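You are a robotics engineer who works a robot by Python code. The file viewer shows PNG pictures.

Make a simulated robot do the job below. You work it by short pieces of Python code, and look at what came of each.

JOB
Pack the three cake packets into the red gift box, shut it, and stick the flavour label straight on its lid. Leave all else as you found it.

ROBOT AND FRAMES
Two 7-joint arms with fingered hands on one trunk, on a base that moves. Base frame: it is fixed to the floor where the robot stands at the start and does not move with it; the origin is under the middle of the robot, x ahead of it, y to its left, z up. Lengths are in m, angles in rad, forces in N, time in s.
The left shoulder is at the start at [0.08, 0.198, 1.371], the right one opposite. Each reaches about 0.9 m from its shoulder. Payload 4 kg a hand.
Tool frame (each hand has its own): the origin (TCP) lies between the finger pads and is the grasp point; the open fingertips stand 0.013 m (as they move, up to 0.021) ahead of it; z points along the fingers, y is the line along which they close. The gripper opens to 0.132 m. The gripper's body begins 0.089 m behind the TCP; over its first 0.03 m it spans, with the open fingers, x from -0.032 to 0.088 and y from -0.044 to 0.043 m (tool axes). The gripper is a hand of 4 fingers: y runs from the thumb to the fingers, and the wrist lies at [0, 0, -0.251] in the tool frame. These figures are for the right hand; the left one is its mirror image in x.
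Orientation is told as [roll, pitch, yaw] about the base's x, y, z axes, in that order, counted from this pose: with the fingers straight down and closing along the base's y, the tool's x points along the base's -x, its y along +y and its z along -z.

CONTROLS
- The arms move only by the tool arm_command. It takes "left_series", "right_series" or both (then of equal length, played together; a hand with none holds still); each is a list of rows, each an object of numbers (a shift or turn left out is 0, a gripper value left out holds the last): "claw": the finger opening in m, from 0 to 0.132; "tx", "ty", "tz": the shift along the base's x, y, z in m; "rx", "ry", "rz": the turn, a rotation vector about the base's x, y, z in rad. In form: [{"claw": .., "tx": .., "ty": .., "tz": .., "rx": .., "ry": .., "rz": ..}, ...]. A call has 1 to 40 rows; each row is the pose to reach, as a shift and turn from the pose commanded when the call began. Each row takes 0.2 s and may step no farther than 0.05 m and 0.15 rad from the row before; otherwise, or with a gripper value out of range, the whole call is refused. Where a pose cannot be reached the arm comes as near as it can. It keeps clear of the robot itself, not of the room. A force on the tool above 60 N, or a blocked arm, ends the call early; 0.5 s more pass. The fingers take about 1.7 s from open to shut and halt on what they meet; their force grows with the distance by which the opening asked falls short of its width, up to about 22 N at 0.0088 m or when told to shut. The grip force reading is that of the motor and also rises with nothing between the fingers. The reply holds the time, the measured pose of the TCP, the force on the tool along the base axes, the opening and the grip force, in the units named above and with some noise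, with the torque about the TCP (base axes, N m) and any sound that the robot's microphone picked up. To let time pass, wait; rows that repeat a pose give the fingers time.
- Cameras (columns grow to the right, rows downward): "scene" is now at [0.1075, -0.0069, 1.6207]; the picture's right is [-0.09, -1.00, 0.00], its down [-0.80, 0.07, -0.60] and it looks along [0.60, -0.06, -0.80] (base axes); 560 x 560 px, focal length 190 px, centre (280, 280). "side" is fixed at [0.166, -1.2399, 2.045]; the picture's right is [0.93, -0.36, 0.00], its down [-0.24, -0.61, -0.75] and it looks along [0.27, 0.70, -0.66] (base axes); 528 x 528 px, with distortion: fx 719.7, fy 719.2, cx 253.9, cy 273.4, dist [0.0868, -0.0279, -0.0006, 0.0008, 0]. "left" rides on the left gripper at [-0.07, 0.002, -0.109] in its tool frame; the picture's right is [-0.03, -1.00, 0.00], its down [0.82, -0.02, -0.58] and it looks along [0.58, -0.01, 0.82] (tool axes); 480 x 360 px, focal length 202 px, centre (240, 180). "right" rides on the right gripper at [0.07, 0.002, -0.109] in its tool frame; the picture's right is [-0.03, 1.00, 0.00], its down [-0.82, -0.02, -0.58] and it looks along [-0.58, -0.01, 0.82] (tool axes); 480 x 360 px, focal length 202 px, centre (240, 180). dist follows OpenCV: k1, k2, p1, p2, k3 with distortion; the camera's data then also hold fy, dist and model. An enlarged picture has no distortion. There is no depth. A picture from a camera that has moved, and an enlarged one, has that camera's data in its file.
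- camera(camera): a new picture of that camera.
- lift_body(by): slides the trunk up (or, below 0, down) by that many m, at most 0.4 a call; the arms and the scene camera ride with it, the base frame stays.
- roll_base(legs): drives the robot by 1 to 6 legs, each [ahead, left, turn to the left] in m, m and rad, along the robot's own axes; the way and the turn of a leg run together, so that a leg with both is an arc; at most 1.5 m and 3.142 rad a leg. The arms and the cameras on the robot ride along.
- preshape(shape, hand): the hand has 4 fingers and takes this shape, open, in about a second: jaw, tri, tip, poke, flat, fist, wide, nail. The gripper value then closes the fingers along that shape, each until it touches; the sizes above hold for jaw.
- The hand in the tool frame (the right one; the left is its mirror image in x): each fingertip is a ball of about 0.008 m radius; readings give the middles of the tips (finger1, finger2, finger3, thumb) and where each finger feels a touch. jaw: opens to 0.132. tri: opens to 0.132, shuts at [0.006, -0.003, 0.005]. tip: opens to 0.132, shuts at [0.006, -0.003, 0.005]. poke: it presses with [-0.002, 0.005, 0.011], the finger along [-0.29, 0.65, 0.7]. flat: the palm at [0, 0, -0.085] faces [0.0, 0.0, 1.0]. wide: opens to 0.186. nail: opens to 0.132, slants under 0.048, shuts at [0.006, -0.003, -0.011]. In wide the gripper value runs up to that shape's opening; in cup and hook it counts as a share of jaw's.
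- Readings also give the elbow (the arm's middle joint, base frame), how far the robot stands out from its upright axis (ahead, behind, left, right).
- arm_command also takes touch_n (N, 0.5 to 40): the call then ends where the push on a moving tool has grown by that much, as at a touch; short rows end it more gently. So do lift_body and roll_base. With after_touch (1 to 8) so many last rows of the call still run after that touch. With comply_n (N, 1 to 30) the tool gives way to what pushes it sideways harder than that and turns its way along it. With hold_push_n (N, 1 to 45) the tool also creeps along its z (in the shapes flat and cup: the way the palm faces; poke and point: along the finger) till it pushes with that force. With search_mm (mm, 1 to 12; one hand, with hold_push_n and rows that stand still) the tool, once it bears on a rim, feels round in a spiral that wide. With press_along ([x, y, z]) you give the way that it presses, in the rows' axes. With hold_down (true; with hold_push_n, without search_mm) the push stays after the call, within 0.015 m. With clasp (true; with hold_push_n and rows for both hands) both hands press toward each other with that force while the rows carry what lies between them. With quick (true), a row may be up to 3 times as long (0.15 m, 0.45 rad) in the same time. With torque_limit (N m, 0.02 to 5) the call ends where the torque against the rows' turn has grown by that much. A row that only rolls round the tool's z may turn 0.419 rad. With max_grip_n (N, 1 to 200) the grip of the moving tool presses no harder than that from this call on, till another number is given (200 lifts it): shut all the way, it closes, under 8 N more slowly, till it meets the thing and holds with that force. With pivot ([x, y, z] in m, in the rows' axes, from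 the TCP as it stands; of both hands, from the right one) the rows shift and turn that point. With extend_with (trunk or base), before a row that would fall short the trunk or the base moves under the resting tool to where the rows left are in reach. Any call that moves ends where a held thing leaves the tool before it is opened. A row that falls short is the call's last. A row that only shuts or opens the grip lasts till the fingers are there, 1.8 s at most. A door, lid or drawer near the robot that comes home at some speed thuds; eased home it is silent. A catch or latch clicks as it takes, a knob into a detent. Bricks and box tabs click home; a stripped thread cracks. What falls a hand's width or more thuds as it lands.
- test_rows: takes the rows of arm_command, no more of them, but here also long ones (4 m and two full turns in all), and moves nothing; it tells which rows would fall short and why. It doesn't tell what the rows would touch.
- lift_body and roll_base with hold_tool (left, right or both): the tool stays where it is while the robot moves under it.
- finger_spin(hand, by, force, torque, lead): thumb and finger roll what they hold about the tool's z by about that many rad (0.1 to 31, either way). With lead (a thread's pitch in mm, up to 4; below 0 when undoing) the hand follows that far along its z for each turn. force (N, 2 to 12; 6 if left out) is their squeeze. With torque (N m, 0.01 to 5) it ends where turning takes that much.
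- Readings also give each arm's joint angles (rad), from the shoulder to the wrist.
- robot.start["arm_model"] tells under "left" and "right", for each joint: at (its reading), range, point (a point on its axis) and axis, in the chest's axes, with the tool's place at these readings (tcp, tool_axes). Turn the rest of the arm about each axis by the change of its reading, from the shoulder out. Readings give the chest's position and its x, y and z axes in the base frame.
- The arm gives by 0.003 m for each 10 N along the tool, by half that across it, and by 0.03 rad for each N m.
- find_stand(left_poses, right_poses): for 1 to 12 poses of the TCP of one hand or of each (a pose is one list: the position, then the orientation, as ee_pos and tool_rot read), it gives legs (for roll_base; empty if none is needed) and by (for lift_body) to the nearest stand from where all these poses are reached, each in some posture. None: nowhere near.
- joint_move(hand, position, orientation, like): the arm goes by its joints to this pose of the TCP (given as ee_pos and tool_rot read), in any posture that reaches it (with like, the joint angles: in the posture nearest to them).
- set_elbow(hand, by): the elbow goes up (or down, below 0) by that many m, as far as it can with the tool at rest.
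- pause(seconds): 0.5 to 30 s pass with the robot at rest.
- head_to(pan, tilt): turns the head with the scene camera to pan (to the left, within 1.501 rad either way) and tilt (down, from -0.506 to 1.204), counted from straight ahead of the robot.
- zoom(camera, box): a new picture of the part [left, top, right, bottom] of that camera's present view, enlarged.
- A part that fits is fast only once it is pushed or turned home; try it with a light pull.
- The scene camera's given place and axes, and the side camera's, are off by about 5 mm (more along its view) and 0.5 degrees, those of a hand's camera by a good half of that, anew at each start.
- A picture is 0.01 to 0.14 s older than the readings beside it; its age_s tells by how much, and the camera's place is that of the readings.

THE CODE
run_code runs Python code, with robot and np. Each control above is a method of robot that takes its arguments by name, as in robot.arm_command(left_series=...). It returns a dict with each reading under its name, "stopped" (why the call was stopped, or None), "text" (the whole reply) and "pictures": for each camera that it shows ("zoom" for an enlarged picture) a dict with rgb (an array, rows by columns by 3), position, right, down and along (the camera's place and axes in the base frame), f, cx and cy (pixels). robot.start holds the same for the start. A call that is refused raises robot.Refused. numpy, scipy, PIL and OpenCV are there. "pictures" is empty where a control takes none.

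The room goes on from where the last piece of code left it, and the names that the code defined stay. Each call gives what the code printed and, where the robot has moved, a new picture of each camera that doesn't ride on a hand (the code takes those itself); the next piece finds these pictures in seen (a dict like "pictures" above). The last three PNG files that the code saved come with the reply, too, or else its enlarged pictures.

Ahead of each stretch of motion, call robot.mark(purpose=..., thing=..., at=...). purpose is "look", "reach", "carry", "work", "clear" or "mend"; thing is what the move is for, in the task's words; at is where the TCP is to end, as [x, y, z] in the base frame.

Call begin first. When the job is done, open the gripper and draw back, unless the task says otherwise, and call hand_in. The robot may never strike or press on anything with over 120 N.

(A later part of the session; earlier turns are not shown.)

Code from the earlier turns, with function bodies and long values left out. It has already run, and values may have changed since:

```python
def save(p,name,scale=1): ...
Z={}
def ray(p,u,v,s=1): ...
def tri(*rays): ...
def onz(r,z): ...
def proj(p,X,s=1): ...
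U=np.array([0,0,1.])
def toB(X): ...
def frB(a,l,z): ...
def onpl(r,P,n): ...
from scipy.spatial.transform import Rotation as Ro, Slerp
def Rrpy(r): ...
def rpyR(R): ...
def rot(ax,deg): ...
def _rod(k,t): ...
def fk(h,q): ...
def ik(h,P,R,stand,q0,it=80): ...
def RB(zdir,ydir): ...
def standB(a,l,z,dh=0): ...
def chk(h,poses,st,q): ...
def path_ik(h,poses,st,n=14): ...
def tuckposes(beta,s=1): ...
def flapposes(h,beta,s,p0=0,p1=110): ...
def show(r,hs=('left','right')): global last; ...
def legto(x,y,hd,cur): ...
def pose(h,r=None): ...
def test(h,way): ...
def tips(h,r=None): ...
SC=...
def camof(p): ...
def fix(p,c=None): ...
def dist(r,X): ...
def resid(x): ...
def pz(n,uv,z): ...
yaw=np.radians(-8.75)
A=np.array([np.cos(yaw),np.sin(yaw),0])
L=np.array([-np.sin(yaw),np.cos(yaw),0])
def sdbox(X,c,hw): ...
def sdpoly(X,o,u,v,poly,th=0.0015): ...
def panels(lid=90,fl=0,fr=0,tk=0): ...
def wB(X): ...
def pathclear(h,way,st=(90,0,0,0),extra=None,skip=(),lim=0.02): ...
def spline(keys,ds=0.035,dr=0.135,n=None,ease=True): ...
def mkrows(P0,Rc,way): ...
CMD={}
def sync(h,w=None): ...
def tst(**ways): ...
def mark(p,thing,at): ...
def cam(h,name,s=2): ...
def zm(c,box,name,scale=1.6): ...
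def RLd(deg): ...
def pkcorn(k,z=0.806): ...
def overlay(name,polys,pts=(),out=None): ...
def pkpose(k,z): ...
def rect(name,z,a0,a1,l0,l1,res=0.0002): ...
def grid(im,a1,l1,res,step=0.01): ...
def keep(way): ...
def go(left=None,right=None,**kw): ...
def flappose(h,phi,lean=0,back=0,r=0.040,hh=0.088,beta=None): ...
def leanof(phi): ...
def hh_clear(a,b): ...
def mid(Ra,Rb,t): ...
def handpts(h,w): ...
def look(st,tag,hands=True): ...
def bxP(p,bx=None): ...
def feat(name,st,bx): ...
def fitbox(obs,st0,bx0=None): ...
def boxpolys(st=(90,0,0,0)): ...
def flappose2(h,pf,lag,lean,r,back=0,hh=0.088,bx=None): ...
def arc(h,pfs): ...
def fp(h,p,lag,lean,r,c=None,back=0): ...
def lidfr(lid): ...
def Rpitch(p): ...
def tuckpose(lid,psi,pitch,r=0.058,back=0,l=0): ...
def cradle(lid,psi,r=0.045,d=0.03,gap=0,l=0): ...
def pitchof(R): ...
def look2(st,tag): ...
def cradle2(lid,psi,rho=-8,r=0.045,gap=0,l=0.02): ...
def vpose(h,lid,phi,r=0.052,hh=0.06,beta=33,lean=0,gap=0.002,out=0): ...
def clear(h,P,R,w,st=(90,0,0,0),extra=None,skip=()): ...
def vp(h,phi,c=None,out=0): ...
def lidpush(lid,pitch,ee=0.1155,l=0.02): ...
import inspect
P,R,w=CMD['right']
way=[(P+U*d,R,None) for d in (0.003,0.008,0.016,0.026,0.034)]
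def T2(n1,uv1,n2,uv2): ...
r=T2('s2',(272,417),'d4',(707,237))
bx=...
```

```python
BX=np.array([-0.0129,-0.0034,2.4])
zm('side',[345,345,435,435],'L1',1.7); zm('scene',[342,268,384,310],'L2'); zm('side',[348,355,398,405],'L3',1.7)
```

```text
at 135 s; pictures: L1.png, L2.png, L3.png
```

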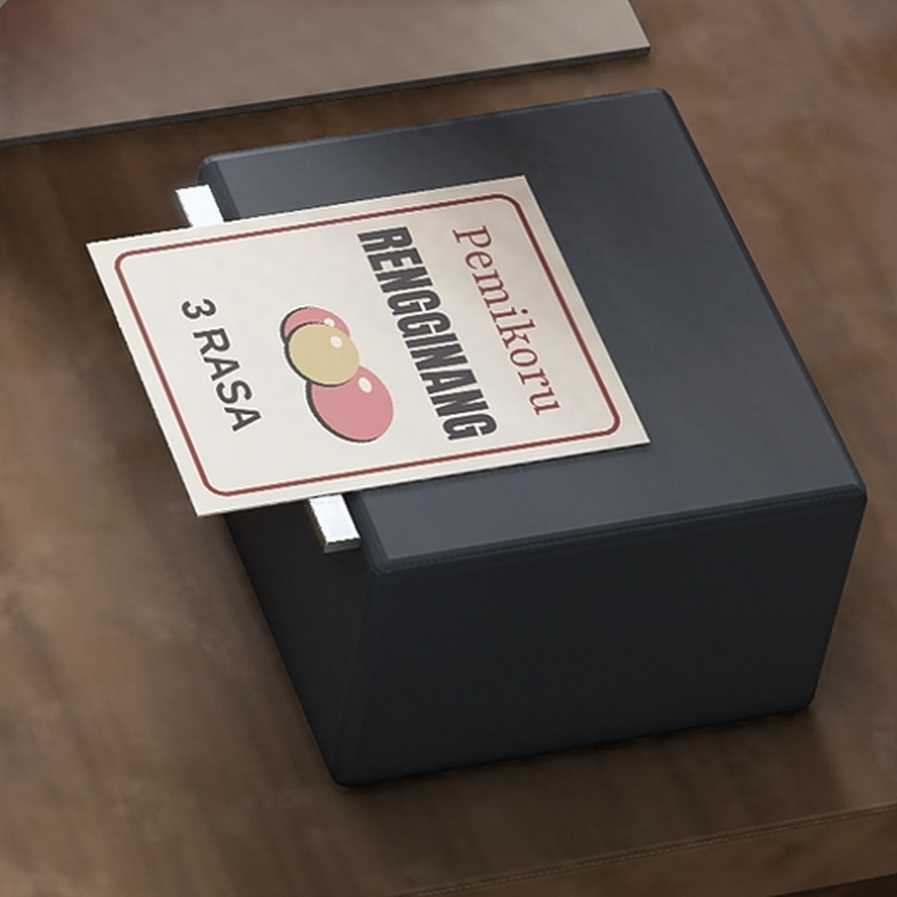

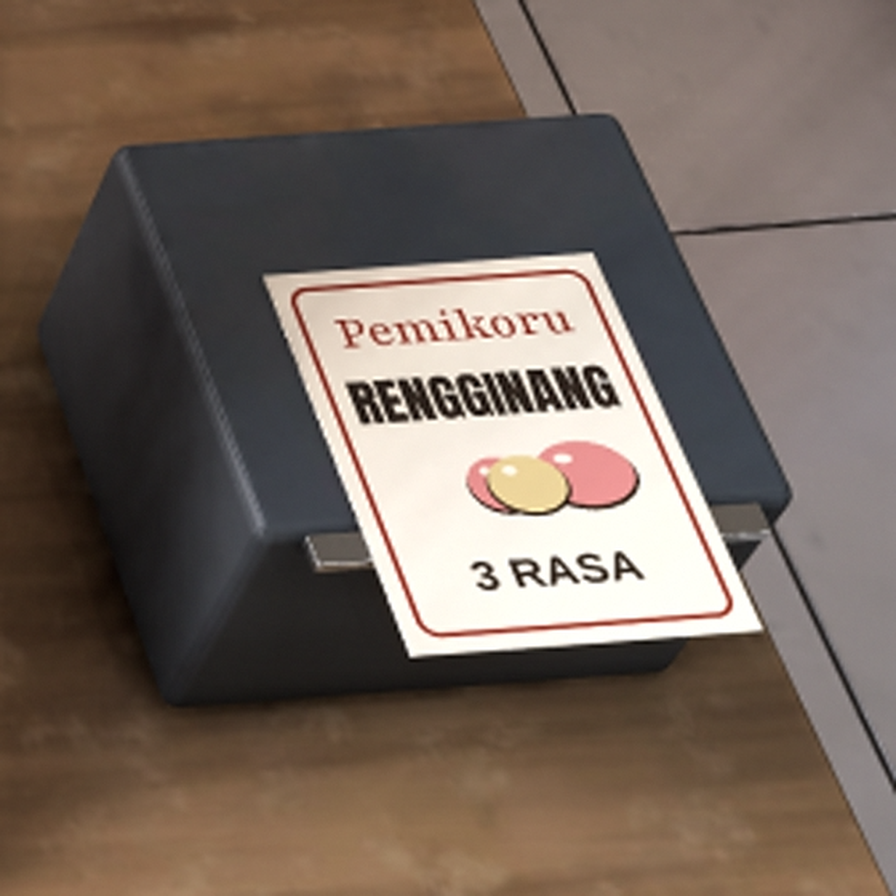

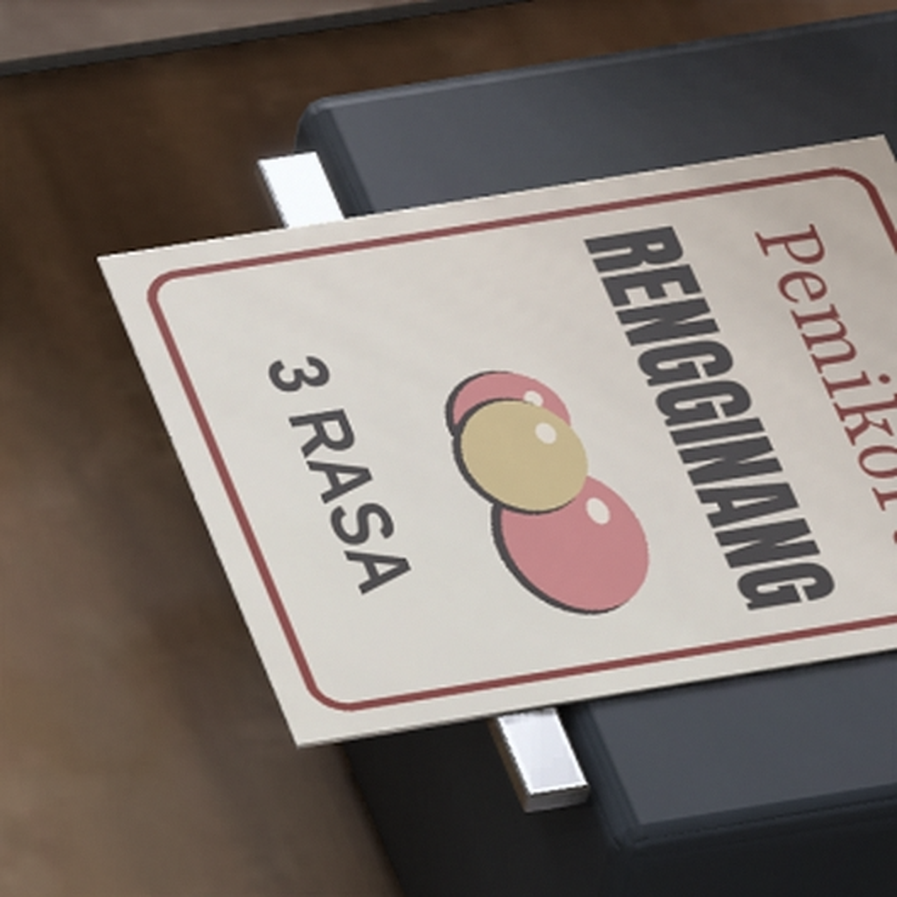

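```python
LB={}
for nm,a,b in [('FL',(411,657),(86,243)),('FR',(763,630),(198,516)),('BL',(263,275),(524,176)),('BR',(593,252),(650,441)),('barL',(316,567),(175,190)),('barR',(770,529),(324,545)),('barLb',(304,536),(209,186)),('dFLb',(172,703),(172,703))][:-1]:
    p,e=T2('L2',a,'L1',b); LB[nm]=p; print(nm,toB(p),e)
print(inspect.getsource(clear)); 
import re
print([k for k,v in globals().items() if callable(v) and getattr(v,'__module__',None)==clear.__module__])
```

```text
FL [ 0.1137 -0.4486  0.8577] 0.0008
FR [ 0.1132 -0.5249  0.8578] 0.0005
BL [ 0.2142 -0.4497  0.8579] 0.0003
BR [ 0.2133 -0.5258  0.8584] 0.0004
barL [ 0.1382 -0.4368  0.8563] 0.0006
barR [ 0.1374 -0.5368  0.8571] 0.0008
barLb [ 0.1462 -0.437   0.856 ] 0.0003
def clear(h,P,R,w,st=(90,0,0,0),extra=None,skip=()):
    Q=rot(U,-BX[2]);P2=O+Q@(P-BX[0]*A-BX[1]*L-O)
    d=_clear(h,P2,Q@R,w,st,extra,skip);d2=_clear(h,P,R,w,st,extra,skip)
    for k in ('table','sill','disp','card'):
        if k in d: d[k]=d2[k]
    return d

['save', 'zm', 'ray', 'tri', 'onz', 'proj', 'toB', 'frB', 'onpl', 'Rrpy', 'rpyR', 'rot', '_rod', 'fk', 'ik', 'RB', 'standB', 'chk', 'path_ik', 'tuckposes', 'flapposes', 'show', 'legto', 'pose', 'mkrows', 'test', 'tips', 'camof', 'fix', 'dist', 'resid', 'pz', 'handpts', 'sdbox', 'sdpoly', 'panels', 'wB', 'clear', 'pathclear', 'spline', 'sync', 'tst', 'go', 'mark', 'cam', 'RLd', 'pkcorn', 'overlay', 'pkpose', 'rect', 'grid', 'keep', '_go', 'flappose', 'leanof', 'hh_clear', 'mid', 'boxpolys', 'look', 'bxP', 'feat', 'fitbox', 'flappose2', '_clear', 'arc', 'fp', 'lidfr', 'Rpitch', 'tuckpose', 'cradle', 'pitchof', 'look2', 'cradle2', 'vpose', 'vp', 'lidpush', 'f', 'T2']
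at 135 s; pictures: none, as the robot has not moved
```

```python
def Rp(p,yw): return rot(U,yw)@rot(L,-p)@RB((0,0,-1),(-1,0,0))
st_now=(0.3008,0.1257,-0.143,1.342)
print(toB(np.array([0.3008,0.1257,0])), np.degrees(-0.143-yaw))
q0=np.array(last['right_joint angles'])
def labposes(pp=80):
    Pk=frB(0.118,-0.4868,0.858)
    return [('now',)+pose('right'),('m1',frB(-0.06,-0.08,0.96),Rp(45,0)),('m2',frB(-0.02,-0.25,0.95),Rp(65,0)),('m3',frB(0.02,-0.42,0.90),Rp(pp-3,-0.5)),('pre',Pk-0.05*A+0.005*U,Rp(pp,-0.5)),('pick',Pk,Rp(pp,-0.5)),('up',Pk-0.03*A+0.05*U,Rp(pp,-0.5)),('c1',frB(-0.02,-0.3,0.95),Rp(72,1)),('c2',frB(-0.054,-0.1,0.95),Rp(68,2.4)),('place',frB(-0.054,-0.025,0.899),Rp(68,2.4)),('out',frB(-0.10,-0.025,0.90),Rp(68,2.4))]
chk('right',labposes(),st_now,q0)
ps=labposes()
tst(right=[(p[1],p[2],None) for p in ps[1:]])
```

```text
[-0.4042 -0.0444  0.    ] 0.5567035296292281
r now        e=0.000 [-1.04 -0.6   0.91  1.61  2.09  2.1   0.21] elb [-0.33 -0.25  1.05] wr [-0.18  0.01  1.13]
r m1         e=0.000 [-1.07 -0.93  0.82  2.02  1.9   1.8   0.43] elb [-0.38 -0.35  1.07] wr [-0.24 -0.08  1.14]
r m2         e=0.009 [-0.03 -1.13  0.47  2.15  2.84  0.42  0.09] elb [-0.55 -0.25  1.12] wr [-0.25 -0.24  1.06]
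r m3         e=0.000 [ 1.07 -0.93  1.04  1.16  1.81 -1.19  1.69] elb [-0.36 -0.17  1.08] wr [-0.22 -0.42  0.96]
r pre        e=0.000 [ 1.05 -0.51  0.87  0.84  1.92 -1.18  1.56] elb [-0.32 -0.25  1.05] wr [-0.18 -0.48  0.91]
r pick       e=0.000 [ 0.91 -0.38  0.8   0.76  1.93 -1.02  1.5 ] elb [-0.3  -0.27  1.05] wr [-0.13 -0.48  0.9 ]
r up         e=0.000 [ 0.99 -0.59  1.    0.91  1.84 -1.11  1.69] elb [-0.32 -0.25  1.06] wr [-0.16 -0.48  0.95]
r c1         e=0.000 [ 0.79 -1.13  0.59  1.96  1.51 -0.92  1.92] elb [-0.47 -0.1   1.11] wr [-0.26 -0.3   1.03]
r c2         e=0.084 [-0.25 -1.13  0.41  2.12  0.35 -0.23  2.98] elb [-0.55 -0.3   1.12] wr [-0.27 -0.23  1.03]
r place      e=0.124 [-0.45 -1.13  0.75  1.64  0.33 -0.04  2.98] elb [-0.48 -0.32  1.1 ] wr [-0.23 -0.2   0.97]
r out        e=0.136 [-0.47 -1.13  0.53  1.86  0.35 -0.05  2.98] elb [-0.52 -0.34  1.11] wr [-0.27 -0.21  0.98]
right hand would fall short: row 2, 3, 4, 5, 6, 7, 8 (row 2: joint 5 at its end (1 is at the shoulder); short by 0.017 m and 0.035 rad; another posture of the arm reaches the last pose; with extend_with the robot looks for a place from which the rows are in reach)
at 135 s; pictures: scene, side
```

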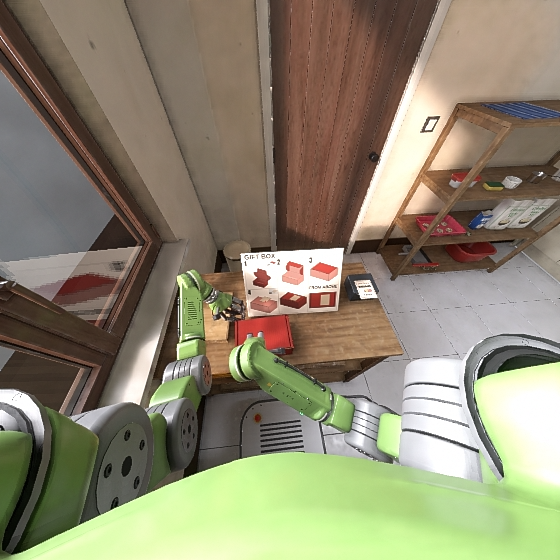

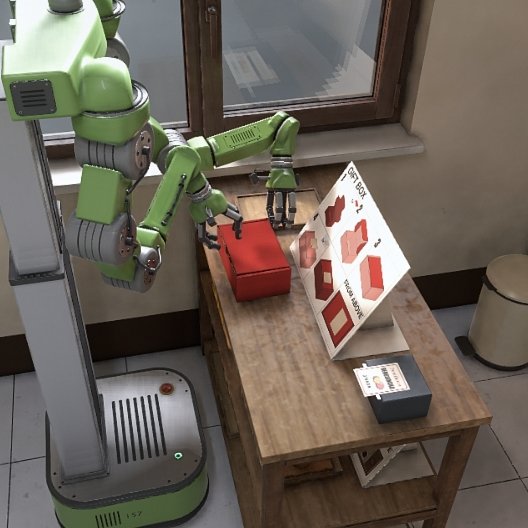

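```python
def Ru(p,yw): return Rp(p,yw)@np.diag([-1,-1,1.])
Pk=frB(0.118,-0.4868,0.858);Pl=frB(-0.054,-0.025,0.899)
def dense(ps,n=6):
    out=[ps[0]]
    for a,b in zip(ps,ps[1:]):
        for t in np.arange(1,n+1)/n: out.append((b[0] if t==1 else '',a[1]*(1-t)+b[1]*t,mid(a[2],b[2],t)))
    return out
def chk2(h,ps,st,q):
    em=0;jm=0
    for n,P,R in dense(ps):
        q2,e,pts=ik(h,P,R,st,q);em=max(em,e);jm=max(jm,abs(q2-q).max());q=q2
        if n: print(f'{n:8s} e={em:.3f} j={jm:.2f}',np.round(q,2),'elb',np.round(pts[3],2),'wr',np.round(pts[5],2));em=0;jm=0
    return q
print('place direct, y down');chk2('right',[('now',)+pose('right'),('place',Pl,Rp(68,2.4)),('out',Pl-0.05*A,Rp(68,2.4))],st_now,q0)
def upposes(s):
    rz=lambda R,d:R@Ro.from_euler('z',s*d,degrees=True).as_matrix()
    return [('now',)+pose('right'),('m1',frB(-0.06,-0.05,0.98),rz(Rp(50,0),45)),('m2',frB(0.0,-0.2,0.96),rz(Rp(80,0),100)),('m3',frB(0.03,-0.40,0.90),rz(Rp(80,0),165)),('pre',Pk-0.05*A+0.005*U,Ru(80,-0.5)),('pick',Pk,Ru(80,-0.5)),('up',Pk-0.05*A+0.05*U,Ru(80,-0.5)),('c1',frB(0.0,-0.3,0.93),Ru(85,1)),('c2',frB(-0.03,-0.12,0.95),Ru(80,2.4)),('place',Pl,Ru(68,2.4)),('out',Pl-0.05*A,Ru(68,2.4))]
for s in (1,-1):
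    print('y up',s);chk2('right',upposes(s),st_now,q0)
```

```text
place direct, y down
now      e=0.000 j=0.01 [-1.04 -0.6   0.91  1.61  2.09  2.1   0.21] elb [-0.33 -0.25  1.05] wr [-0.18  0.01  1.13]
place    e=0.000 j=0.14 [-1.39 -0.69  0.55  1.67  1.47  1.62  1.04] elb [-0.34 -0.33  1.04] wr [-0.29 -0.03  0.99]
out      e=0.000 j=0.05 [-1.63 -0.71  0.58  1.66  1.34  1.92  1.  ] elb [-0.32 -0.34  1.04] wr [-0.34 -0.03  0.99]
y up 1
now      e=0.000 j=0.01 [-1.04 -0.6   0.91  1.61  2.09  2.1   0.21] elb [-0.33 -0.25  1.05] wr [-0.18  0.01  1.13]
m1       e=0.000 j=0.17 [-1.21 -0.78  0.73  2.03  1.72  1.93  1.2 ] elb [-0.35 -0.33  1.05] wr [-0.25 -0.05  1.14]
m2       e=0.007 j=0.37 [-0.47 -0.67 -0.21  2.36  1.68  0.56  2.98] elb [-0.51 -0.34  1.08] wr [-0.24 -0.2   1.01]
m3       e=0.093 j=0.50 [ 0.3  -0.37 -0.43  2.22  2.84  0.1   2.98] elb [-0.47 -0.2   1.04] wr [-0.19 -0.28  0.96]
pre      e=0.139 j=0.05 [ 0.42 -0.12 -0.43  2.08  2.84  0.37  2.98] elb [-0.4  -0.21  1.01] wr [-0.12 -0.33  0.97]
pick     e=0.138 j=0.02 [ 0.39  0.   -0.43  1.97  2.84  0.38  2.98] elb [-0.36 -0.23  1.01] wr [-0.08 -0.34  0.96]
up       e=0.135 j=0.04 [ 0.41 -0.14 -0.43  2.22  2.84  0.46  2.98] elb [-0.4  -0.21  1.02] wr [-0.12 -0.33  1.  ]
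c1       e=0.127 j=0.07 [ 0.08 -0.51 -0.43  2.54  2.84  0.43  2.98] elb [-0.52 -0.23  1.07] wr [-0.21 -0.25  1.04]
c2       e=0.124 j=0.08 [-0.29 -0.53 -0.43  2.55  2.84  0.65  2.98] elb [-0.52 -0.3   1.07] wr [-0.22 -0.21  1.04]
place    e=0.138 j=0.04 [-0.49 -0.39 -0.43  2.55  2.84  0.9   2.98] elb [-0.47 -0.32  1.05] wr [-0.2  -0.17  1.06]
out      e=0.160 j=0.09 [-0.53 -0.45 -0.43  2.55  2.84  0.83  2.98] elb [-0.48 -0.33  1.06] wr [-0.21 -0.18  1.05]
y up -1
now      e=0.000 j=0.01 [-1.04 -0.6   0.91  1.61  2.09  2.1   0.21] elb [-0.33 -0.25  1.05] wr [-0.18  0.01  1.13]
m1       e=0.000 j=0.10 [-1.21 -0.97  1.01  1.85  1.76  1.84 -0.26] elb [-0.36 -0.33  1.08] wr [-0.25 -0.05  1.14]
m2       e=0.000 j=0.42 [-0.49 -1.09  0.55  1.9   1.41  0.57 -0.2 ] elb [-0.5  -0.34  1.1 ] wr [-0.25 -0.2   1.  ]
m3       e=0.000 j=0.55 [ 0.99 -0.33 -0.19  1.96  1.76 -1.14 -1.04] elb [-0.38 -0.15  1.02] wr [-0.22 -0.4   0.94]
pre      e=0.000 j=0.07 [ 1.05 -0.03 -0.21  1.61  1.81 -1.19 -1.37] elb [-0.33 -0.23  1.  ] wr [-0.18 -0.48  0.91]
pick     e=0.000 j=0.03 [ 0.91  0.07 -0.22  1.51  1.8  -1.02 -1.44] elb [-0.31 -0.26  1.  ] wr [-0.13 -0.48  0.9 ]
up       e=0.000 j=0.05 [ 1.05 -0.08 -0.16  1.77  1.73 -1.21 -1.19] elb [-0.33 -0.22  1.  ] wr [-0.18 -0.48  0.95]
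c1       e=0.000 j=0.14 [ 0.72 -0.59 -0.23  2.14  1.94 -0.86 -1.61] elb [-0.47 -0.12  1.06] wr [-0.25 -0.3   0.95]
c2       e=0.051 j=1.49 [-1.17 -0.57 -0.19  2.25  1.35  1.33 -1.94] elb [-0.39 -0.41  1.05] wr [-0.28 -0.13  0.99]
place    e=0.000 j=0.08 [-1.39 -0.32 -0.15  2.08  1.47  1.66 -2.19] elb [-0.34 -0.34  1.02] wr [-0.29 -0.03  0.99]
out      e=0.000 j=0.05 [-1.63 -0.33 -0.14  2.08  1.31  1.96 -2.24] elb [-0.32 -0.34  1.02] wr [-0.34 -0.03  0.99]
at 135 s; pictures: none, as the robot has not moved
```

```python
rz=lambda R,d:R@Ro.from_euler('z',d,degrees=True).as_matrix()
def ydown(pm=70,zm_=0.97):
    return [('now',)+pose('right'),('m1',frB(-0.02,-0.05,0.97),Rp(50,0)),('m2',frB(0.06,-0.22,zm_),Rp(pm,0)),('m3',frB(0.05,-0.42,0.92),Rp(78,-0.5)),('pre',Pk-0.05*A+0.005*U,Rp(80,-0.5)),('pick',Pk,Rp(80,-0.5)),('up',Pk-0.05*A+0.06*U,Rp(80,-0.5)),('c1',frB(0.05,-0.25,zm_),Rp(pm,1)),('c2',frB(-0.01,-0.08,0.96),Rp(68,2.4)),('place',Pl,Rp(68,2.4)),('out',Pl-0.05*A,Rp(68,2.4))]
def yup(pm=90,zm_=0.93):
    return [('now',)+pose('right'),('m1',frB(-0.02,-0.04,0.97),rz(Rp(65,0),-50)),('m2',frB(0.05,-0.2,zm_),rz(Rp(pm,0),-110)),('m3',frB(0.05,-0.40,0.89),rz(Rp(85,0),-165)),('pre',Pk-0.05*A+0.005*U,Ru(82,-0.5)),('pick',Pk,Ru(82,-0.5)),('up',Pk-0.05*A+0.05*U,Ru(82,-0.5)),('c1',frB(0.04,-0.25,zm_),Ru(pm,1)),('c2',frB(-0.01,-0.08,0.95),Ru(78,2.4)),('place',Pl,Ru(68,2.4)),('out',Pl-0.05*A,Ru(68,2.4))]
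for da,dz in [(0,0.0),(0,0.07),(0.12,0.0),(0.12,0.07)]:
    st=standB(-0.4042-da,-0.0444,1.342+dz,0.56)
    for nm,ps in (('down',ydown()),('up',yup())):
        print('---',da,dz,nm)
        if nm=='up': chk2('right',ps,st,q0)
        rows=[(p[1]+da*A-dz*U,p[2],None) for p in dense(ps,3)[1:]]
        tst(right=rows)
```

```text
--- 0 0.0 down
right hand would fall short: row 7, 8, 9, 10, 11, 12, 13, 14, 15, 16, 17, 18, 19, 20, 21 (row 7: joint 2, 5 at its end (1 is at the shoulder); short by 0.056 m and 0.035 rad; another posture of the arm reaches the last pose; with extend_with the robot looks for a place from which the rows are in reach)
--- 0 0.0 up
now      e=0.000 j=0.01 [-1.04 -0.6   0.91  1.61  2.09  2.1   0.21] elb [-0.33 -0.25  1.05] wr [-0.18  0.01  1.13]
m1       e=0.000 j=0.15 [-1.2  -0.87  0.87  1.72  1.61  1.57 -0.06] elb [-0.36 -0.33  1.07] wr [-0.25 -0.04  1.08]
m2       e=0.000 j=0.43 [-0.32 -0.82  0.45  1.63  0.71  0.52  0.3 ] elb [-0.47 -0.29  1.06] wr [-0.2  -0.2   0.93]
m3       e=0.000 j=0.88 [ 0.92 -0.57  0.4   1.47 -1.76  1.07  1.27] elb [-0.37 -0.18  1.03] wr [-0.2  -0.4   0.91]
pre      e=0.000 j=0.05 [ 1.05 -0.28  0.34  1.24 -1.9   1.19  1.01] elb [-0.32 -0.24  1.02] wr [-0.18 -0.48  0.9 ]
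pick     e=0.000 j=0.03 [ 0.91 -0.18  0.31  1.15 -1.79  1.03  1.03] elb [-0.31 -0.26  1.02] wr [-0.13 -0.48  0.89]
up       e=0.000 j=0.04 [ 1.05 -0.38  0.44  1.37 -1.98  1.2   1.16] elb [-0.33 -0.23  1.02] wr [-0.18 -0.48  0.94]
c1       e=0.000 j=0.68 [ 0.13 -0.71  0.15  1.84 -0.53  0.37  0.32] elb [-0.49 -0.22  1.05] wr [-0.21 -0.25  0.93]
c2       e=0.000 j=0.90 [-1.14 -0.86  0.6   1.76  1.41  1.3  -1.96] elb [-0.38 -0.37  1.06] wr [-0.26 -0.09  1.  ]
place    e=0.000 j=0.06 [-1.39 -0.73  0.63  1.61  1.47  1.61 -2.08] elb [-0.34 -0.33  1.05] wr [-0.29 -0.03  0.99]
out      e=0.000 j=0.05 [-1.63 -0.75  0.66  1.6   1.34  1.91 -2.12] elb [-0.32 -0.34  1.05] wr [-0.34 -0.03  0.99]
right hand would fall short: row 7, 8, 9, 10, 11, 12, 13, 14, 15, 16, 17, 18, 19, 20, 21 (row 7: the arm would meet the robot's body; short by 0.024 m and 0.122 rad; another posture of the arm reaches the last pose; with extend_with the robot looks for a place from which the rows are in reach)
--- 0 0.07 down
right hand would fall short: row 7, 8, 9, 10, 11, 12, 13, 14, 15, 16, 17, 18, 19, 20, 21, 22 (row 7: joint 2, 5 at its end (1 is at the shoulder); short by 0.047 m and 0.035 rad; another posture of the arm reaches the last pose; with extend_with the robot looks for a place from which the rows are in reach)
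--- 0 0.07 up
now      e=0.000 j=0.23 [-1.04 -0.52  0.71  1.55  2.22  1.86  0.4 ] elb [-0.33 -0.25  1.11] wr [-0.18  0.01  1.13]
m1       e=0.000 j=0.13 [-1.2  -0.75  0.68  1.61  1.6   1.47  0.14] elb [-0.35 -0.32  1.12] wr [-0.25 -0.04  1.08]
m2       e=0.000 j=0.47 [-0.32 -0.65  0.31  1.41  0.44  0.68  0.51] elb [-0.44 -0.28  1.11] wr [-0.2  -0.2   0.93]
m3       e=0.000 j=0.59 [ 0.92 -0.39  0.25  1.23 -1.62  1.11  1.  ] elb [-0.36 -0.2   1.09] wr [-0.2  -0.4   0.91]
pre      e=0.000 j=0.06 [ 1.05 -0.09  0.16  0.98 -1.76  1.22  0.72] elb [-0.31 -0.27  1.08] wr [-0.18 -0.48  0.9 ]
pick     e=0.000 j=0.03 [ 0.91  0.04  0.11  0.86 -1.6   1.08  0.69] elb [-0.28 -0.3   1.08] wr [-0.13 -0.48  0.89]
up       e=0.000 j=0.06 [ 1.05 -0.22  0.28  1.16 -1.85  1.2   0.91] elb [-0.32 -0.25  1.08] wr [-0.18 -0.48  0.94]
c1       e=0.000 j=0.56 [ 0.13 -0.6   0.14  1.54 -0.43  0.6   0.09] elb [-0.46 -0.23  1.11] wr [-0.21 -0.25  0.93]
c2       e=0.000 j=0.56 [-1.14 -0.71  0.43  1.6   1.32  1.27 -1.75] elb [-0.37 -0.35  1.11] wr [-0.26 -0.09  1.  ]
place    e=0.000 j=0.06 [-1.39 -0.58  0.45  1.46  1.46  1.53 -1.87] elb [-0.34 -0.32  1.1 ] wr [-0.29 -0.03  0.99]
out      e=0.000 j=0.05 [-1.63 -0.6   0.47  1.45  1.38  1.81 -1.9 ] elb [-0.32 -0.32  1.1 ] wr [-0.34 -0.03  0.99]
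right hand would fall short: row 7, 8, 9, 10, 11, 12, 13, 14, 15, 16, 17, 18, 19, 20, 21 (row 7: the arm would meet the robot's body; short by 0.024 m and 0.122 rad; another posture of the arm reaches the last pose; with extend_with the robot looks for a place from which the rows are in reach)
--- 0.12 0.0 down
right hand would fall short: row 7, 8, 9, 10, 11, 12, 13, 14, 15, 16, 17, 18, 19, 20, 21 (row 7: joint 5 at its end (1 is at the shoulder); short by 0.066 m and 0.035 rad; another posture of the arm reaches the last pose; with extend_with the robot looks for a place from which the rows are in reach)
--- 0.12 0.0 up
now      e=0.000 j=0.28 [-0.75 -0.31  0.86  1.36  2.24  1.96  0.03] elb [-0.4  -0.2   1.06] wr [-0.18  0.01  1.13]
m1       e=0.000 j=0.19 [-0.79 -0.59  0.79  1.59  1.94  1.2  -0.24] elb [-0.46 -0.26  1.04] wr [-0.25 -0.04  1.08]
m2       e=0.000 j=0.56 [-0.16 -0.32  0.11  1.63  0.8   0.26  0.31] elb [-0.49 -0.25  1.01] wr [-0.2  -0.2   0.93]
m3       e=0.000 j=0.93 [ 0.59 -0.14  0.04  1.47 -1.61  0.68  1.44] elb [-0.45 -0.24  1.01] wr [-0.2  -0.4   0.91]
pre      e=0.000 j=0.06 [ 0.76  0.12 -0.02  1.21 -1.71  0.85  1.11] elb [-0.39 -0.29  1.01] wr [-0.18 -0.48  0.9 ]
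pick     e=0.000 j=0.03 [ 0.67  0.28 -0.07  1.03 -1.57  0.77  1.02] elb [-0.35 -0.31  1.02] wr [-0.13 -0.48  0.89]
up       e=0.000 j=0.07 [ 0.76  0.03  0.07  1.36 -1.89  0.85  1.34] elb [-0.4  -0.28  1.01] wr [-0.18 -0.48  0.94]
c1       e=0.000 j=0.67 [ 0.07 -0.22 -0.15  1.8  -0.54  0.18  0.44] elb [-0.51 -0.24  1.01] wr [-0.21 -0.25  0.93]
c2       e=0.000 j=1.02 [-0.67 -0.66  0.68  1.54  1.7   0.77 -2.02] elb [-0.49 -0.28  1.04] wr [-0.26 -0.09  1.  ]
place    e=0.000 j=0.06 [-0.91 -0.61  0.71  1.44  1.74  1.08 -2.12] elb [-0.47 -0.28  1.04] wr [-0.29 -0.03  0.99]
out      e=0.000 j=0.03 [-1.09 -0.7   0.71  1.5   1.63  1.26 -2.07] elb [-0.48 -0.3   1.05] wr [-0.34 -0.03  0.99]
every row is in reach
--- 0.12 0.07 down
right hand would fall short: row 7, 15 (row 7: the arm would meet the robot's body; short by 0.021 m and 0.017 rad; another posture of the arm reaches the last pose; with extend_with the robot looks for a place from which the rows are in reach)
--- 0.12 0.07 up
now      e=0.000 j=0.36 [-0.75 -0.26  0.68  1.31  2.35  1.73  0.19] elb [-0.4  -0.2   1.11] wr [-0.18  0.01  1.13]
m1       e=0.000 j=0.17 [-0.79 -0.5   0.62  1.49  1.88  1.06 -0.01] elb [-0.46 -0.26  1.1 ] wr [-0.25 -0.04  1.08]
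m2       e=0.000 j=0.56 [-0.16 -0.21  0.07  1.34  0.31  0.48  0.7 ] elb [-0.47 -0.25  1.08] wr [-0.2  -0.2   0.93]
m3       e=0.000 j=0.39 [ 0.59 -0.02  0.02  1.13 -1.3   0.77  1.  ] elb [-0.42 -0.26  1.08] wr [-0.2  -0.4   0.91]
pre      e=0.000 j=0.08 [ 0.76  0.31 -0.1   0.77 -1.42  0.95  0.63] elb [-0.35 -0.32  1.1 ] wr [-0.18 -0.48  0.9 ]
pick     e=0.006 j=0.18 [ 0.67  0.58 -0.17  0.41 -1.19  0.96  0.38] elb [-0.27 -0.37  1.15] wr [-0.13 -0.48  0.9 ]
up       e=0.000 j=0.15 [ 0.76  0.08  0.17  0.94 -1.59  0.87  0.93] elb [-0.38 -0.3   1.09] wr [-0.18 -0.48  0.94]
c1       e=0.000 j=0.40 [ 0.07 -0.24  0.05  1.38 -0.31  0.45  0.07] elb [-0.48 -0.24  1.08] wr [-0.21 -0.25  0.93]
c2       e=0.000 j=0.47 [-0.67 -0.54  0.53  1.37  1.46  0.72 -1.7 ] elb [-0.48 -0.27  1.1 ] wr [-0.26 -0.09  1.  ]
place    e=0.000 j=0.05 [-0.91 -0.49  0.57  1.26  1.61  0.99 -1.86] elb [-0.46 -0.26  1.1 ] wr [-0.29 -0.03  0.99]
out      e=0.000 j=0.03 [-1.08 -0.57  0.58  1.32  1.55  1.18 -1.84] elb [-0.47 -0.29  1.1 ] wr [-0.34 -0.03  0.99]
right hand would fall short: row 15 (row 15: the arm is stretched; short by 0.014 m and 0.0 rad; another posture of the arm reaches the last pose; with extend_with the robot looks for a place from which the rows are in reach)
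at 135 s; pictures: scene, side
```

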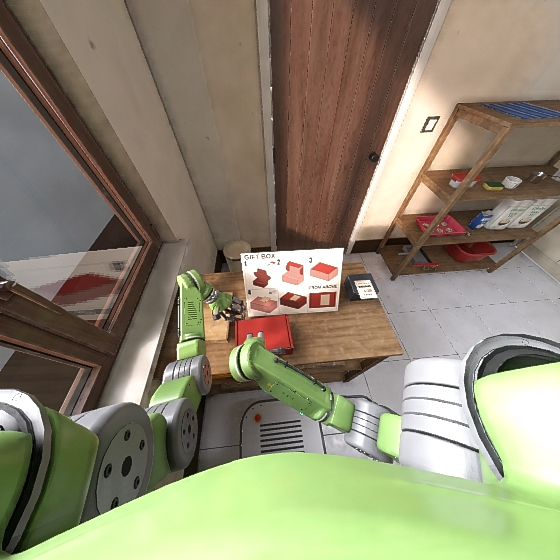

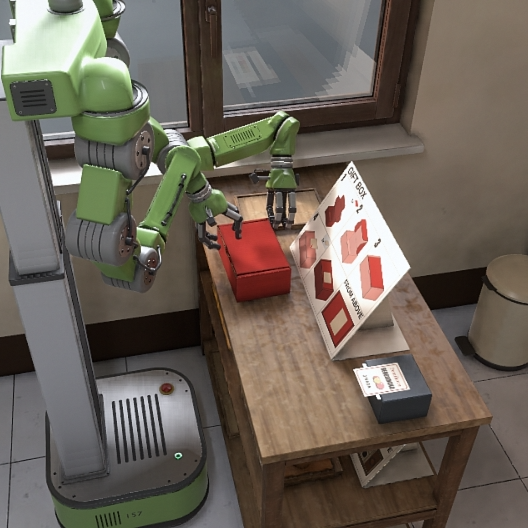

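```python
SH=(0.7,90,90,90)
Ps,Rs,ws=CMD['left']
da=0.12
Wl=frB(0.085,0.135,0.93)
Rw=mid(Rs,RLd(-88),0.35)
lex=spline([(Ps,Rs,0.004),(Ps+0.006*A+0.012*L+0.03*U,Rs,0.004),(Wl,Rw,0.004)])
pathclear('left',[(Ps,Rs,0.004)]+lex,SH)
print([ {k:round(v,4) for k,v in clear('left',*x,SH).items() if v<0.015} for x in [(Ps,Rs,0.004)]+lex[:3]])
def RLp(t,s=0): return rot(U,BX[2])@rot(L,-t)@rot(A,-s)@RLd(-90)
for t,s in [(0,0),(8,0),(0,10),(8,10)]:
    Rr=RLp(t,s);print(t,s,np.round([Rr[:,2]@A,Rr[:,2]@L],2))
    pp=[(Wl-da*A,Rw),(bxP((0.03,0.06,0.93)),mid(Rw,Rr,0.6)),(bxP((0.049,-0.02,0.90)),Rr),(bxP((0.049,-0.02,0.878)),Rr),(bxP((0,-0.02,0.89)),Rr),(bxP((-0.035,-0.02,0.878)),Rr)]
    tst(left=keep(lex)+[(p+da*A,R,None) for p,R in pp])
    chk2('left',[('',p,R) for p,R in pp[:1]]+[('p',p,R) for p,R in pp[1:]],standB(-0.4042-da,-0.0444,1.342,0.56),np.array(last['left_joint angles']))
```

```text
left 8 rows; near: {'back': (0.0026, 0), 'wallL': (0.0044, 0), 'lid': (0.0042, 0), 'flapL': (0.0062, 0)}
[{'back': 0.0026, 'wallL': 0.0044, 'lid': 0.0042, 'flapL': 0.0062}, {'back': 0.0075, 'wallL': 0.009, 'lid': 0.0071, 'flapL': 0.008}, {}, {}]
0 0 [0. 0.]
left hand would fall short: row 11, 12, 13 (row 11: the arm would meet the other arm; short by 0.008 m and 0.0 rad; no clear posture reaches the last pose from here; it does with the base -0.071 m ahead and -0.071 to the left; it does with the tool turned by [-0.262, 0.035, 0.0] rad about the base axes; with extend_with the robot looks for a place from which the rows are in reach)
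p        e=0.000 j=0.91 [-0.14  0.18  0.9   0.77  2.26  2.55 -0.4 ] elb [-0.25  0.13  1.13] wr [0.05 0.09 1.18]
p        e=0.000 j=0.05 [-0.36  0.29  0.71  0.78  2.34  2.24 -0.41] elb [-0.25  0.08  1.12] wr [ 0.04 -0.02  1.15]
p        e=0.000 j=0.01 [-0.36  0.3   0.65  0.78  2.39  2.16 -0.36] elb [-0.25  0.08  1.11] wr [ 0.04 -0.02  1.13]
p        e=0.000 j=0.04 [-0.4   0.07  0.83  0.93  2.29  2.31 -0.42] elb [-0.29  0.09  1.1 ] wr [-0.01 -0.02  1.14]
p        e=0.000 j=0.02 [-0.43 -0.07  0.87  1.03  2.29  2.32 -0.39] elb [-0.32  0.1   1.08] wr [-0.05 -0.02  1.13]
8 0 [0.14 0.01]
left hand would fall short: row 10, 11, 12, 13 (row 10: the arm would meet the other arm; short by 0.041 m and 0.227 rad; no clear posture reaches the last pose from here; it does with the base -0.071 m ahead and -0.071 to the left; it does with the tool turned by [-0.262, 0.035, -0.035] rad about the base axes; with extend_with the robot looks for a place from which the rows are in reach)
p        e=0.000 j=0.91 [-0.16  0.1   0.91  0.89  2.27  2.49 -0.34] elb [-0.27  0.13  1.12] wr [0.03 0.08 1.18]
p        e=0.000 j=0.06 [-0.38  0.15  0.74  0.95  2.35  2.13 -0.33] elb [-0.28  0.09  1.1 ] wr [ 0.   -0.02  1.15]
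p        e=0.000 j=0.01 [-0.38  0.16  0.69  0.95  2.39  2.06 -0.29] elb [-0.28  0.09  1.09] wr [ 0.   -0.02  1.13]
p        e=0.000 j=0.04 [-0.43 -0.04  0.82  1.1   2.31  2.19 -0.32] elb [-0.32  0.1   1.08] wr [-0.05 -0.02  1.14]
p        e=0.000 j=0.02 [-0.47 -0.17  0.85  1.2   2.3   2.19 -0.29] elb [-0.35  0.11  1.07] wr [-0.08 -0.03  1.13]
0 10 [ 0.01 -0.17]
left hand would fall short: row 12 (row 12: the arm would meet the other arm; short by 0.035 m and 0.0 rad; another posture of the arm reaches the last pose; with extend_with the robot looks for a place from which the rows are in reach)
p        e=0.000 j=0.91 [-0.09  0.15  0.87  0.86  2.38  2.53 -0.4 ] elb [-0.26  0.14  1.12] wr [0.04 0.11 1.17]
p        e=0.000 j=0.06 [-0.28  0.24  0.69  0.89  2.53  2.2  -0.43] elb [-0.26  0.1   1.11] wr [0.04 0.02 1.15]
p        e=0.000 j=0.01 [-0.28  0.25  0.64  0.89  2.58  2.12 -0.39] elb [-0.26  0.1   1.1 ] wr [0.04 0.02 1.13]
p        e=0.000 j=0.04 [-0.31  0.02  0.79  1.05  2.5   2.26 -0.43] elb [-0.3   0.11  1.08] wr [-0.01  0.02  1.14]
p        e=0.000 j=0.02 [-0.34 -0.11  0.82  1.16  2.49  2.26 -0.4 ] elb [-0.34  0.12  1.07] wr [-0.05  0.02  1.13]
8 10 [ 0.14 -0.17]
every row is in reach
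p        e=0.000 j=0.91 [-0.11  0.08  0.87  0.98  2.4   2.47 -0.35] elb [-0.28  0.14  1.11] wr [0.02 0.11 1.18]
p        e=0.000 j=0.06 [-0.3   0.11  0.71  1.06  2.55  2.08 -0.36] elb [-0.29  0.11  1.09] wr [0.   0.02 1.15]
p        e=0.000 j=0.01 [-0.3   0.12  0.66  1.05  2.6   2.01 -0.33] elb [-0.29  0.11  1.08] wr [0.   0.02 1.12]
p        e=0.000 j=0.03 [-0.34 -0.08  0.78  1.21  2.53  2.12 -0.35] elb [-0.33  0.11  1.07] wr [-0.05  0.02  1.14]
p        e=0.000 j=0.02 [-0.37 -0.21  0.79  1.32  2.53  2.11 -0.31] elb [-0.36  0.12  1.06] wr [-0.08  0.02  1.12]
at 135 s; pictures: scene, side
```

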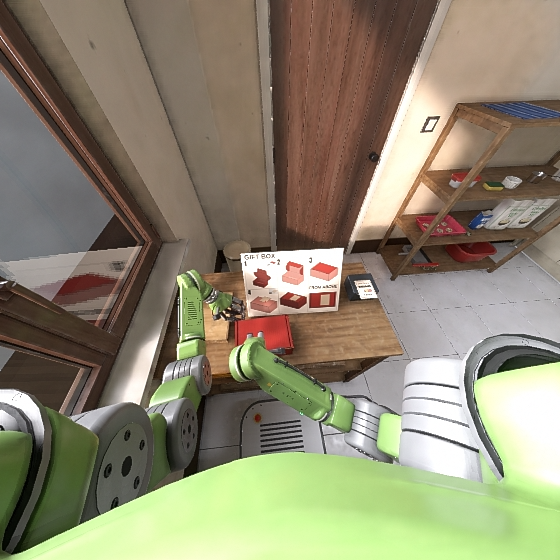

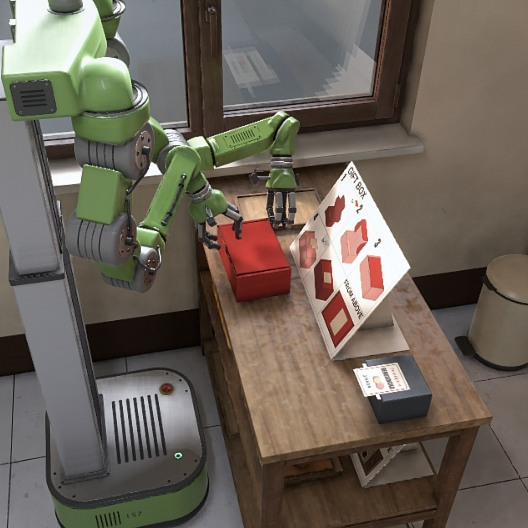

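```python
P0,R0,w0=CMD['right']
YW=-0.5
K1=(frB(-0.02,-0.02,0.955),rz(Rp(45,1),-45),0.036)
rex=spline([(P0,R0,w0),K1],n=len(lex)); print(len(rex),len(lex))
if len(rex)>len(lex): lex=spline([(Ps,Rs,0.004),(Ps+0.006*A+0.012*L+0.03*U,Rs,0.004),(Wl,Rw,0.004)],n=len(rex))
pathclear('right',rex,SH); print('hh',min(hh_clear(a,b) for a,b in zip(lex,rex)))
tst(left=keep(lex),right=rex)
Pk=frB(0.1135+0.005,-0.4868,0.858);Rk=Ru(85,YW)
def reachway(P,R): return spline([(P,R,0.036),(frB(-0.01,-0.22,0.915),rz(Rp(88,0),-120),0.032),(frB(0.03,-0.42,0.885),rz(Rp(86,YW),-172),0.028),(Pk-0.05*Rk[:,2],Rk,0.028)])
rw=reachway(K1[0]-da*A,K1[1]);pathclear('right',rw,SH)
# laying pose
def laypose(phi,lift=0.0,dep=0.010):
    R=Ru(90-phi,BX[2]);far=bxP((0.0505,-0.020,0.8665+lift));return far-(0.1005-dep+0.005)*R[:,2],R
Pl,Rl=laypose(22)
print('lay',toB(Pl),{k:round(v,4) for k,v in clear('right',Pl,Rl,0,SH).items() if v<0.03})
for t in (0,6):
    Rr=RLp(t);Pp=bxP((0.049,-0.02,0.8665+0.004+0.013))
    print('hh',hh_clear((Pp,Rr,0.004),(Pl,Rl,0.01)))
    rr=[x for x in dense([('',)+rex[-1][:2],('',frB(-0.01,-0.2,0.93)+da*A,rz(Rp(85,0),-120)),('',Pl+0.03*U+da*A,Rl),('',Pl+da*A,Rl),('',Pl+da*A,Rl),('',Pl+da*A,Rl)],3)][1:]
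    ll=[x for x in dense([('',Wl,Rw),('',Wl,Rw),('',Wl,Rw),('',Wl,Rw),('',Pp+0.04*U+da*A,Rr),('',Pp+da*A,Rr)],3)][1:]
    tst(left=keep(lex)+[(p,R,None) for _,p,R in ll],right=keep(rex)+[(p,R,None) for _,p,R in rr])
```

```text
7 7
right 7 rows; near: {'front': (0.0166, 0)}
hh 0.10822300087012457
every row is in reach
right 21 rows; near: {}
lay [-0.0501 -0.025   0.9023] {'front': 0.007, 'lid': 0.0076, 'tuck': 0.0077}
hh 0.019520175287636096
every row is in reach
hh 0.013630686259698363
every row is in reach
at 135 s; pictures: scene, side
```

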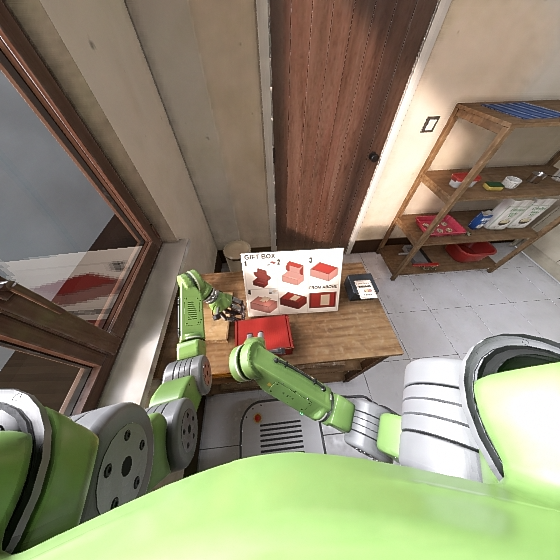

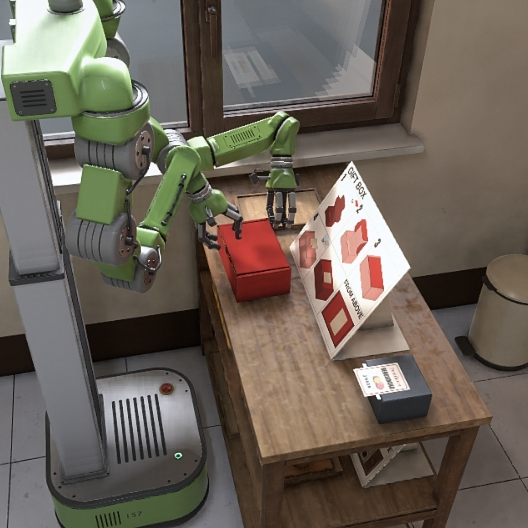

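```python
mark('clear','red gift box',rex[-1][0])
r=go(left=keep(lex),right=keep(rex))
if not r['stopped']:
    mark('reach','flavour label',rex[-1][0]-da*A)
    r=robot.roll_base(legs=[[-da,0,0]]);show(r);sync('left');sync('right')
    print(r['robot x, y, heading'],r['chest position'])
zm('scene',[215,250,305,340],'s4'); zm('side',[205,205,305,305],'d5',1.7)
```

```text
t 136.6 stopped: None
  left B [0.0853 0.1357 0.9306] rpy [ 23.8  -0.3 142. ] F [-0.5, -0.1, 0.8] T [0.03, 0.0, 0.02] w 0.0045 g 0.1 q [ 0.14  0.02  0.97  0.8   2.31  2.75 -0.15]
  right B [-0.02   -0.0206  0.9541] rpy [-35.4  29.9 117.5] F [-0.1, -0.4, 0.7] T [0.0, 0.02, -0.02] w 0.0423 g 0.2 q [-1.03 -0.68  0.8   1.78  1.95  1.74 -0.37]
  >> ["left joints allow a turn about the tool's z of: [3.142, -3.142]", "right joints allow a turn about the tool's z of: [3.491, -2.793]"]
  err left [0.0003 0.0007 0.0006] 1.492
  err right [-0.     -0.0006 -0.0009] 1.497
t 138.4 stopped: None
  left B [-0.0353  0.1336  0.9318] rpy [ 23.7  -0.1 142.2] F [0.4, 1.1, -0.1] T [-0.01, 0.01, 0.01] w 0.0045 g 0.0 q [ 0.14  0.02  0.97  0.8   2.31  2.74 -0.15]
  right B [-0.1403 -0.0222  0.9528] rpy [-35.4  29.9 117.5] F [0.5, 0.6, 0.2] T [0.02, 0.05, 0.02] w 0.0423 g 0.2 q [-1.02 -0.68  0.8   1.78  1.96  1.74 -0.37]
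[0.18, 0.1438, -0.141] [0.1784, 0.144, 1.3597]
at 138 s; pictures: scene, side, s4.png, d5.png
```

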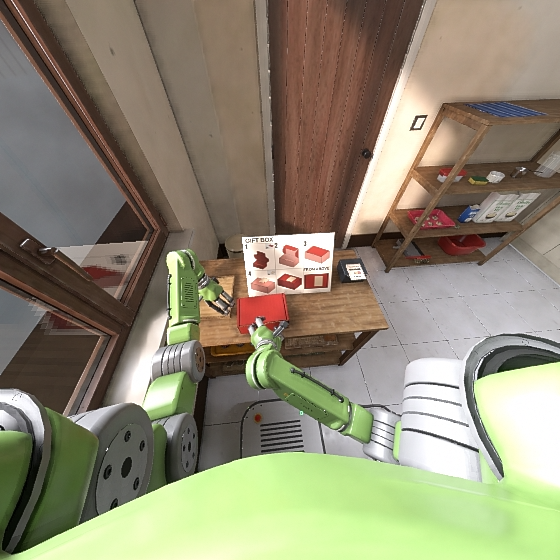

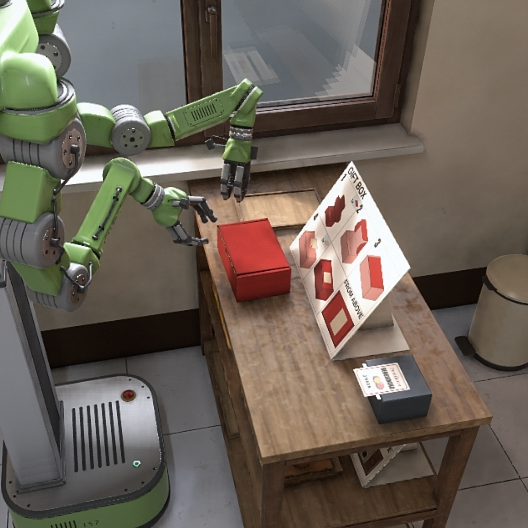

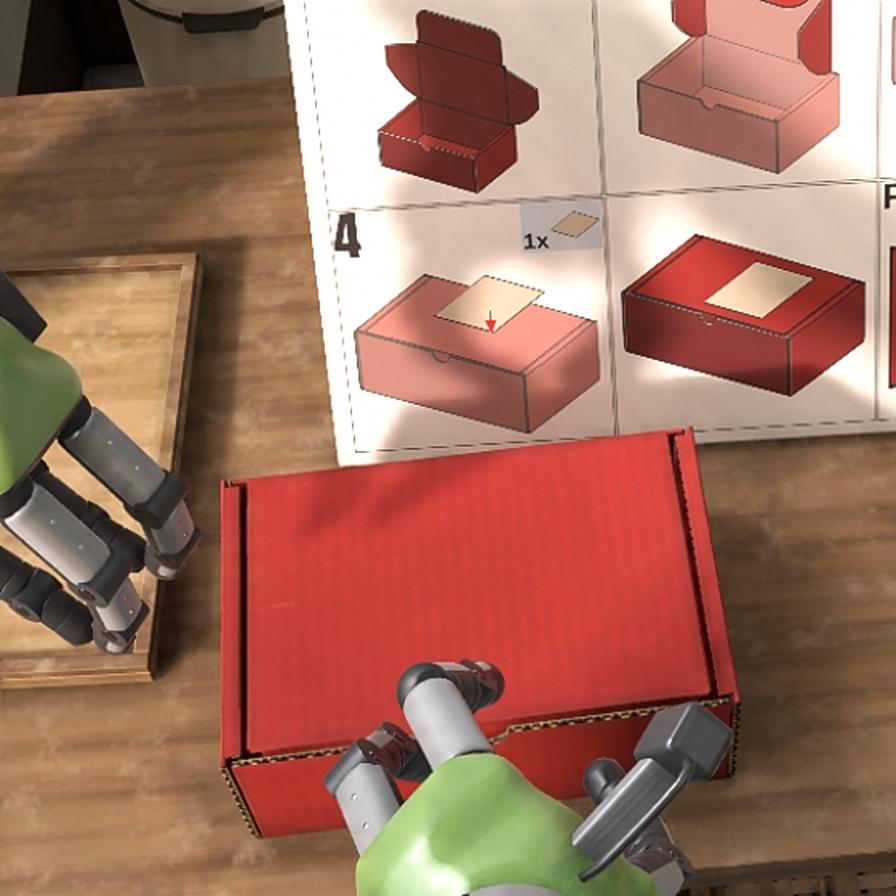

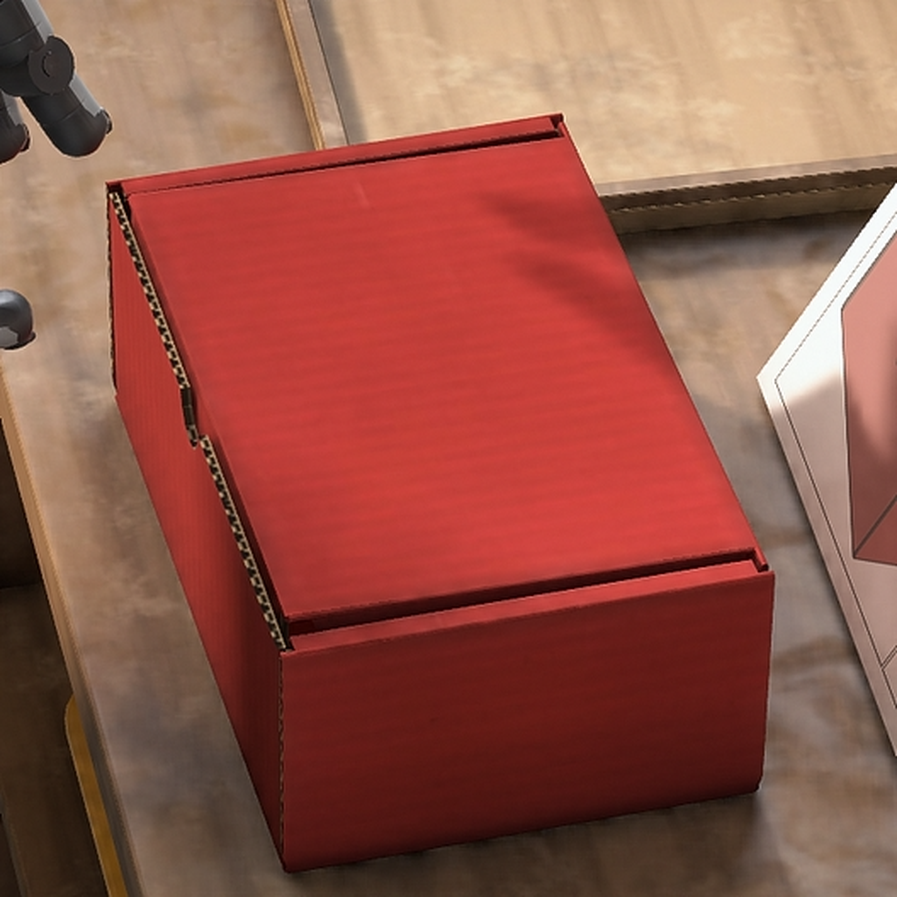

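```python
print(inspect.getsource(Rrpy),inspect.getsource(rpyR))
R0=np.diag([-1.,1,-1])
for h,wy in (('left',lex),('right',rex)):
    print(h,Ro.from_matrix(pose(h)[1]@wy[-1][1].T).magnitude())
sync('left');sync('right')
# names that the helpers rely on
used=set()
for k,v in list(globals().items()):
    if inspect.isfunction(v) and v.__module__==clear.__module__: used|={n for n in v.__code__.co_names if n in globals() and not callable(globals()[n])}
print(used)
```

```text
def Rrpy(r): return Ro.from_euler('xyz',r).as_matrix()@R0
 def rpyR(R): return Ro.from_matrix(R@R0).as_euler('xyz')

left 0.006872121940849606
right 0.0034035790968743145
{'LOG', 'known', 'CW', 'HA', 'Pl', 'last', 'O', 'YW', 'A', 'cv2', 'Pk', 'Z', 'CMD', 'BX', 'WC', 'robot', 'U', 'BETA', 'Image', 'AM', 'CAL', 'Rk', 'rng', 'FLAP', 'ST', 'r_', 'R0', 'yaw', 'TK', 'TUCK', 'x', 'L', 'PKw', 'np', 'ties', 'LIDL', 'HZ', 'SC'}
at 138 s; pictures: none, as the robot has not moved
```

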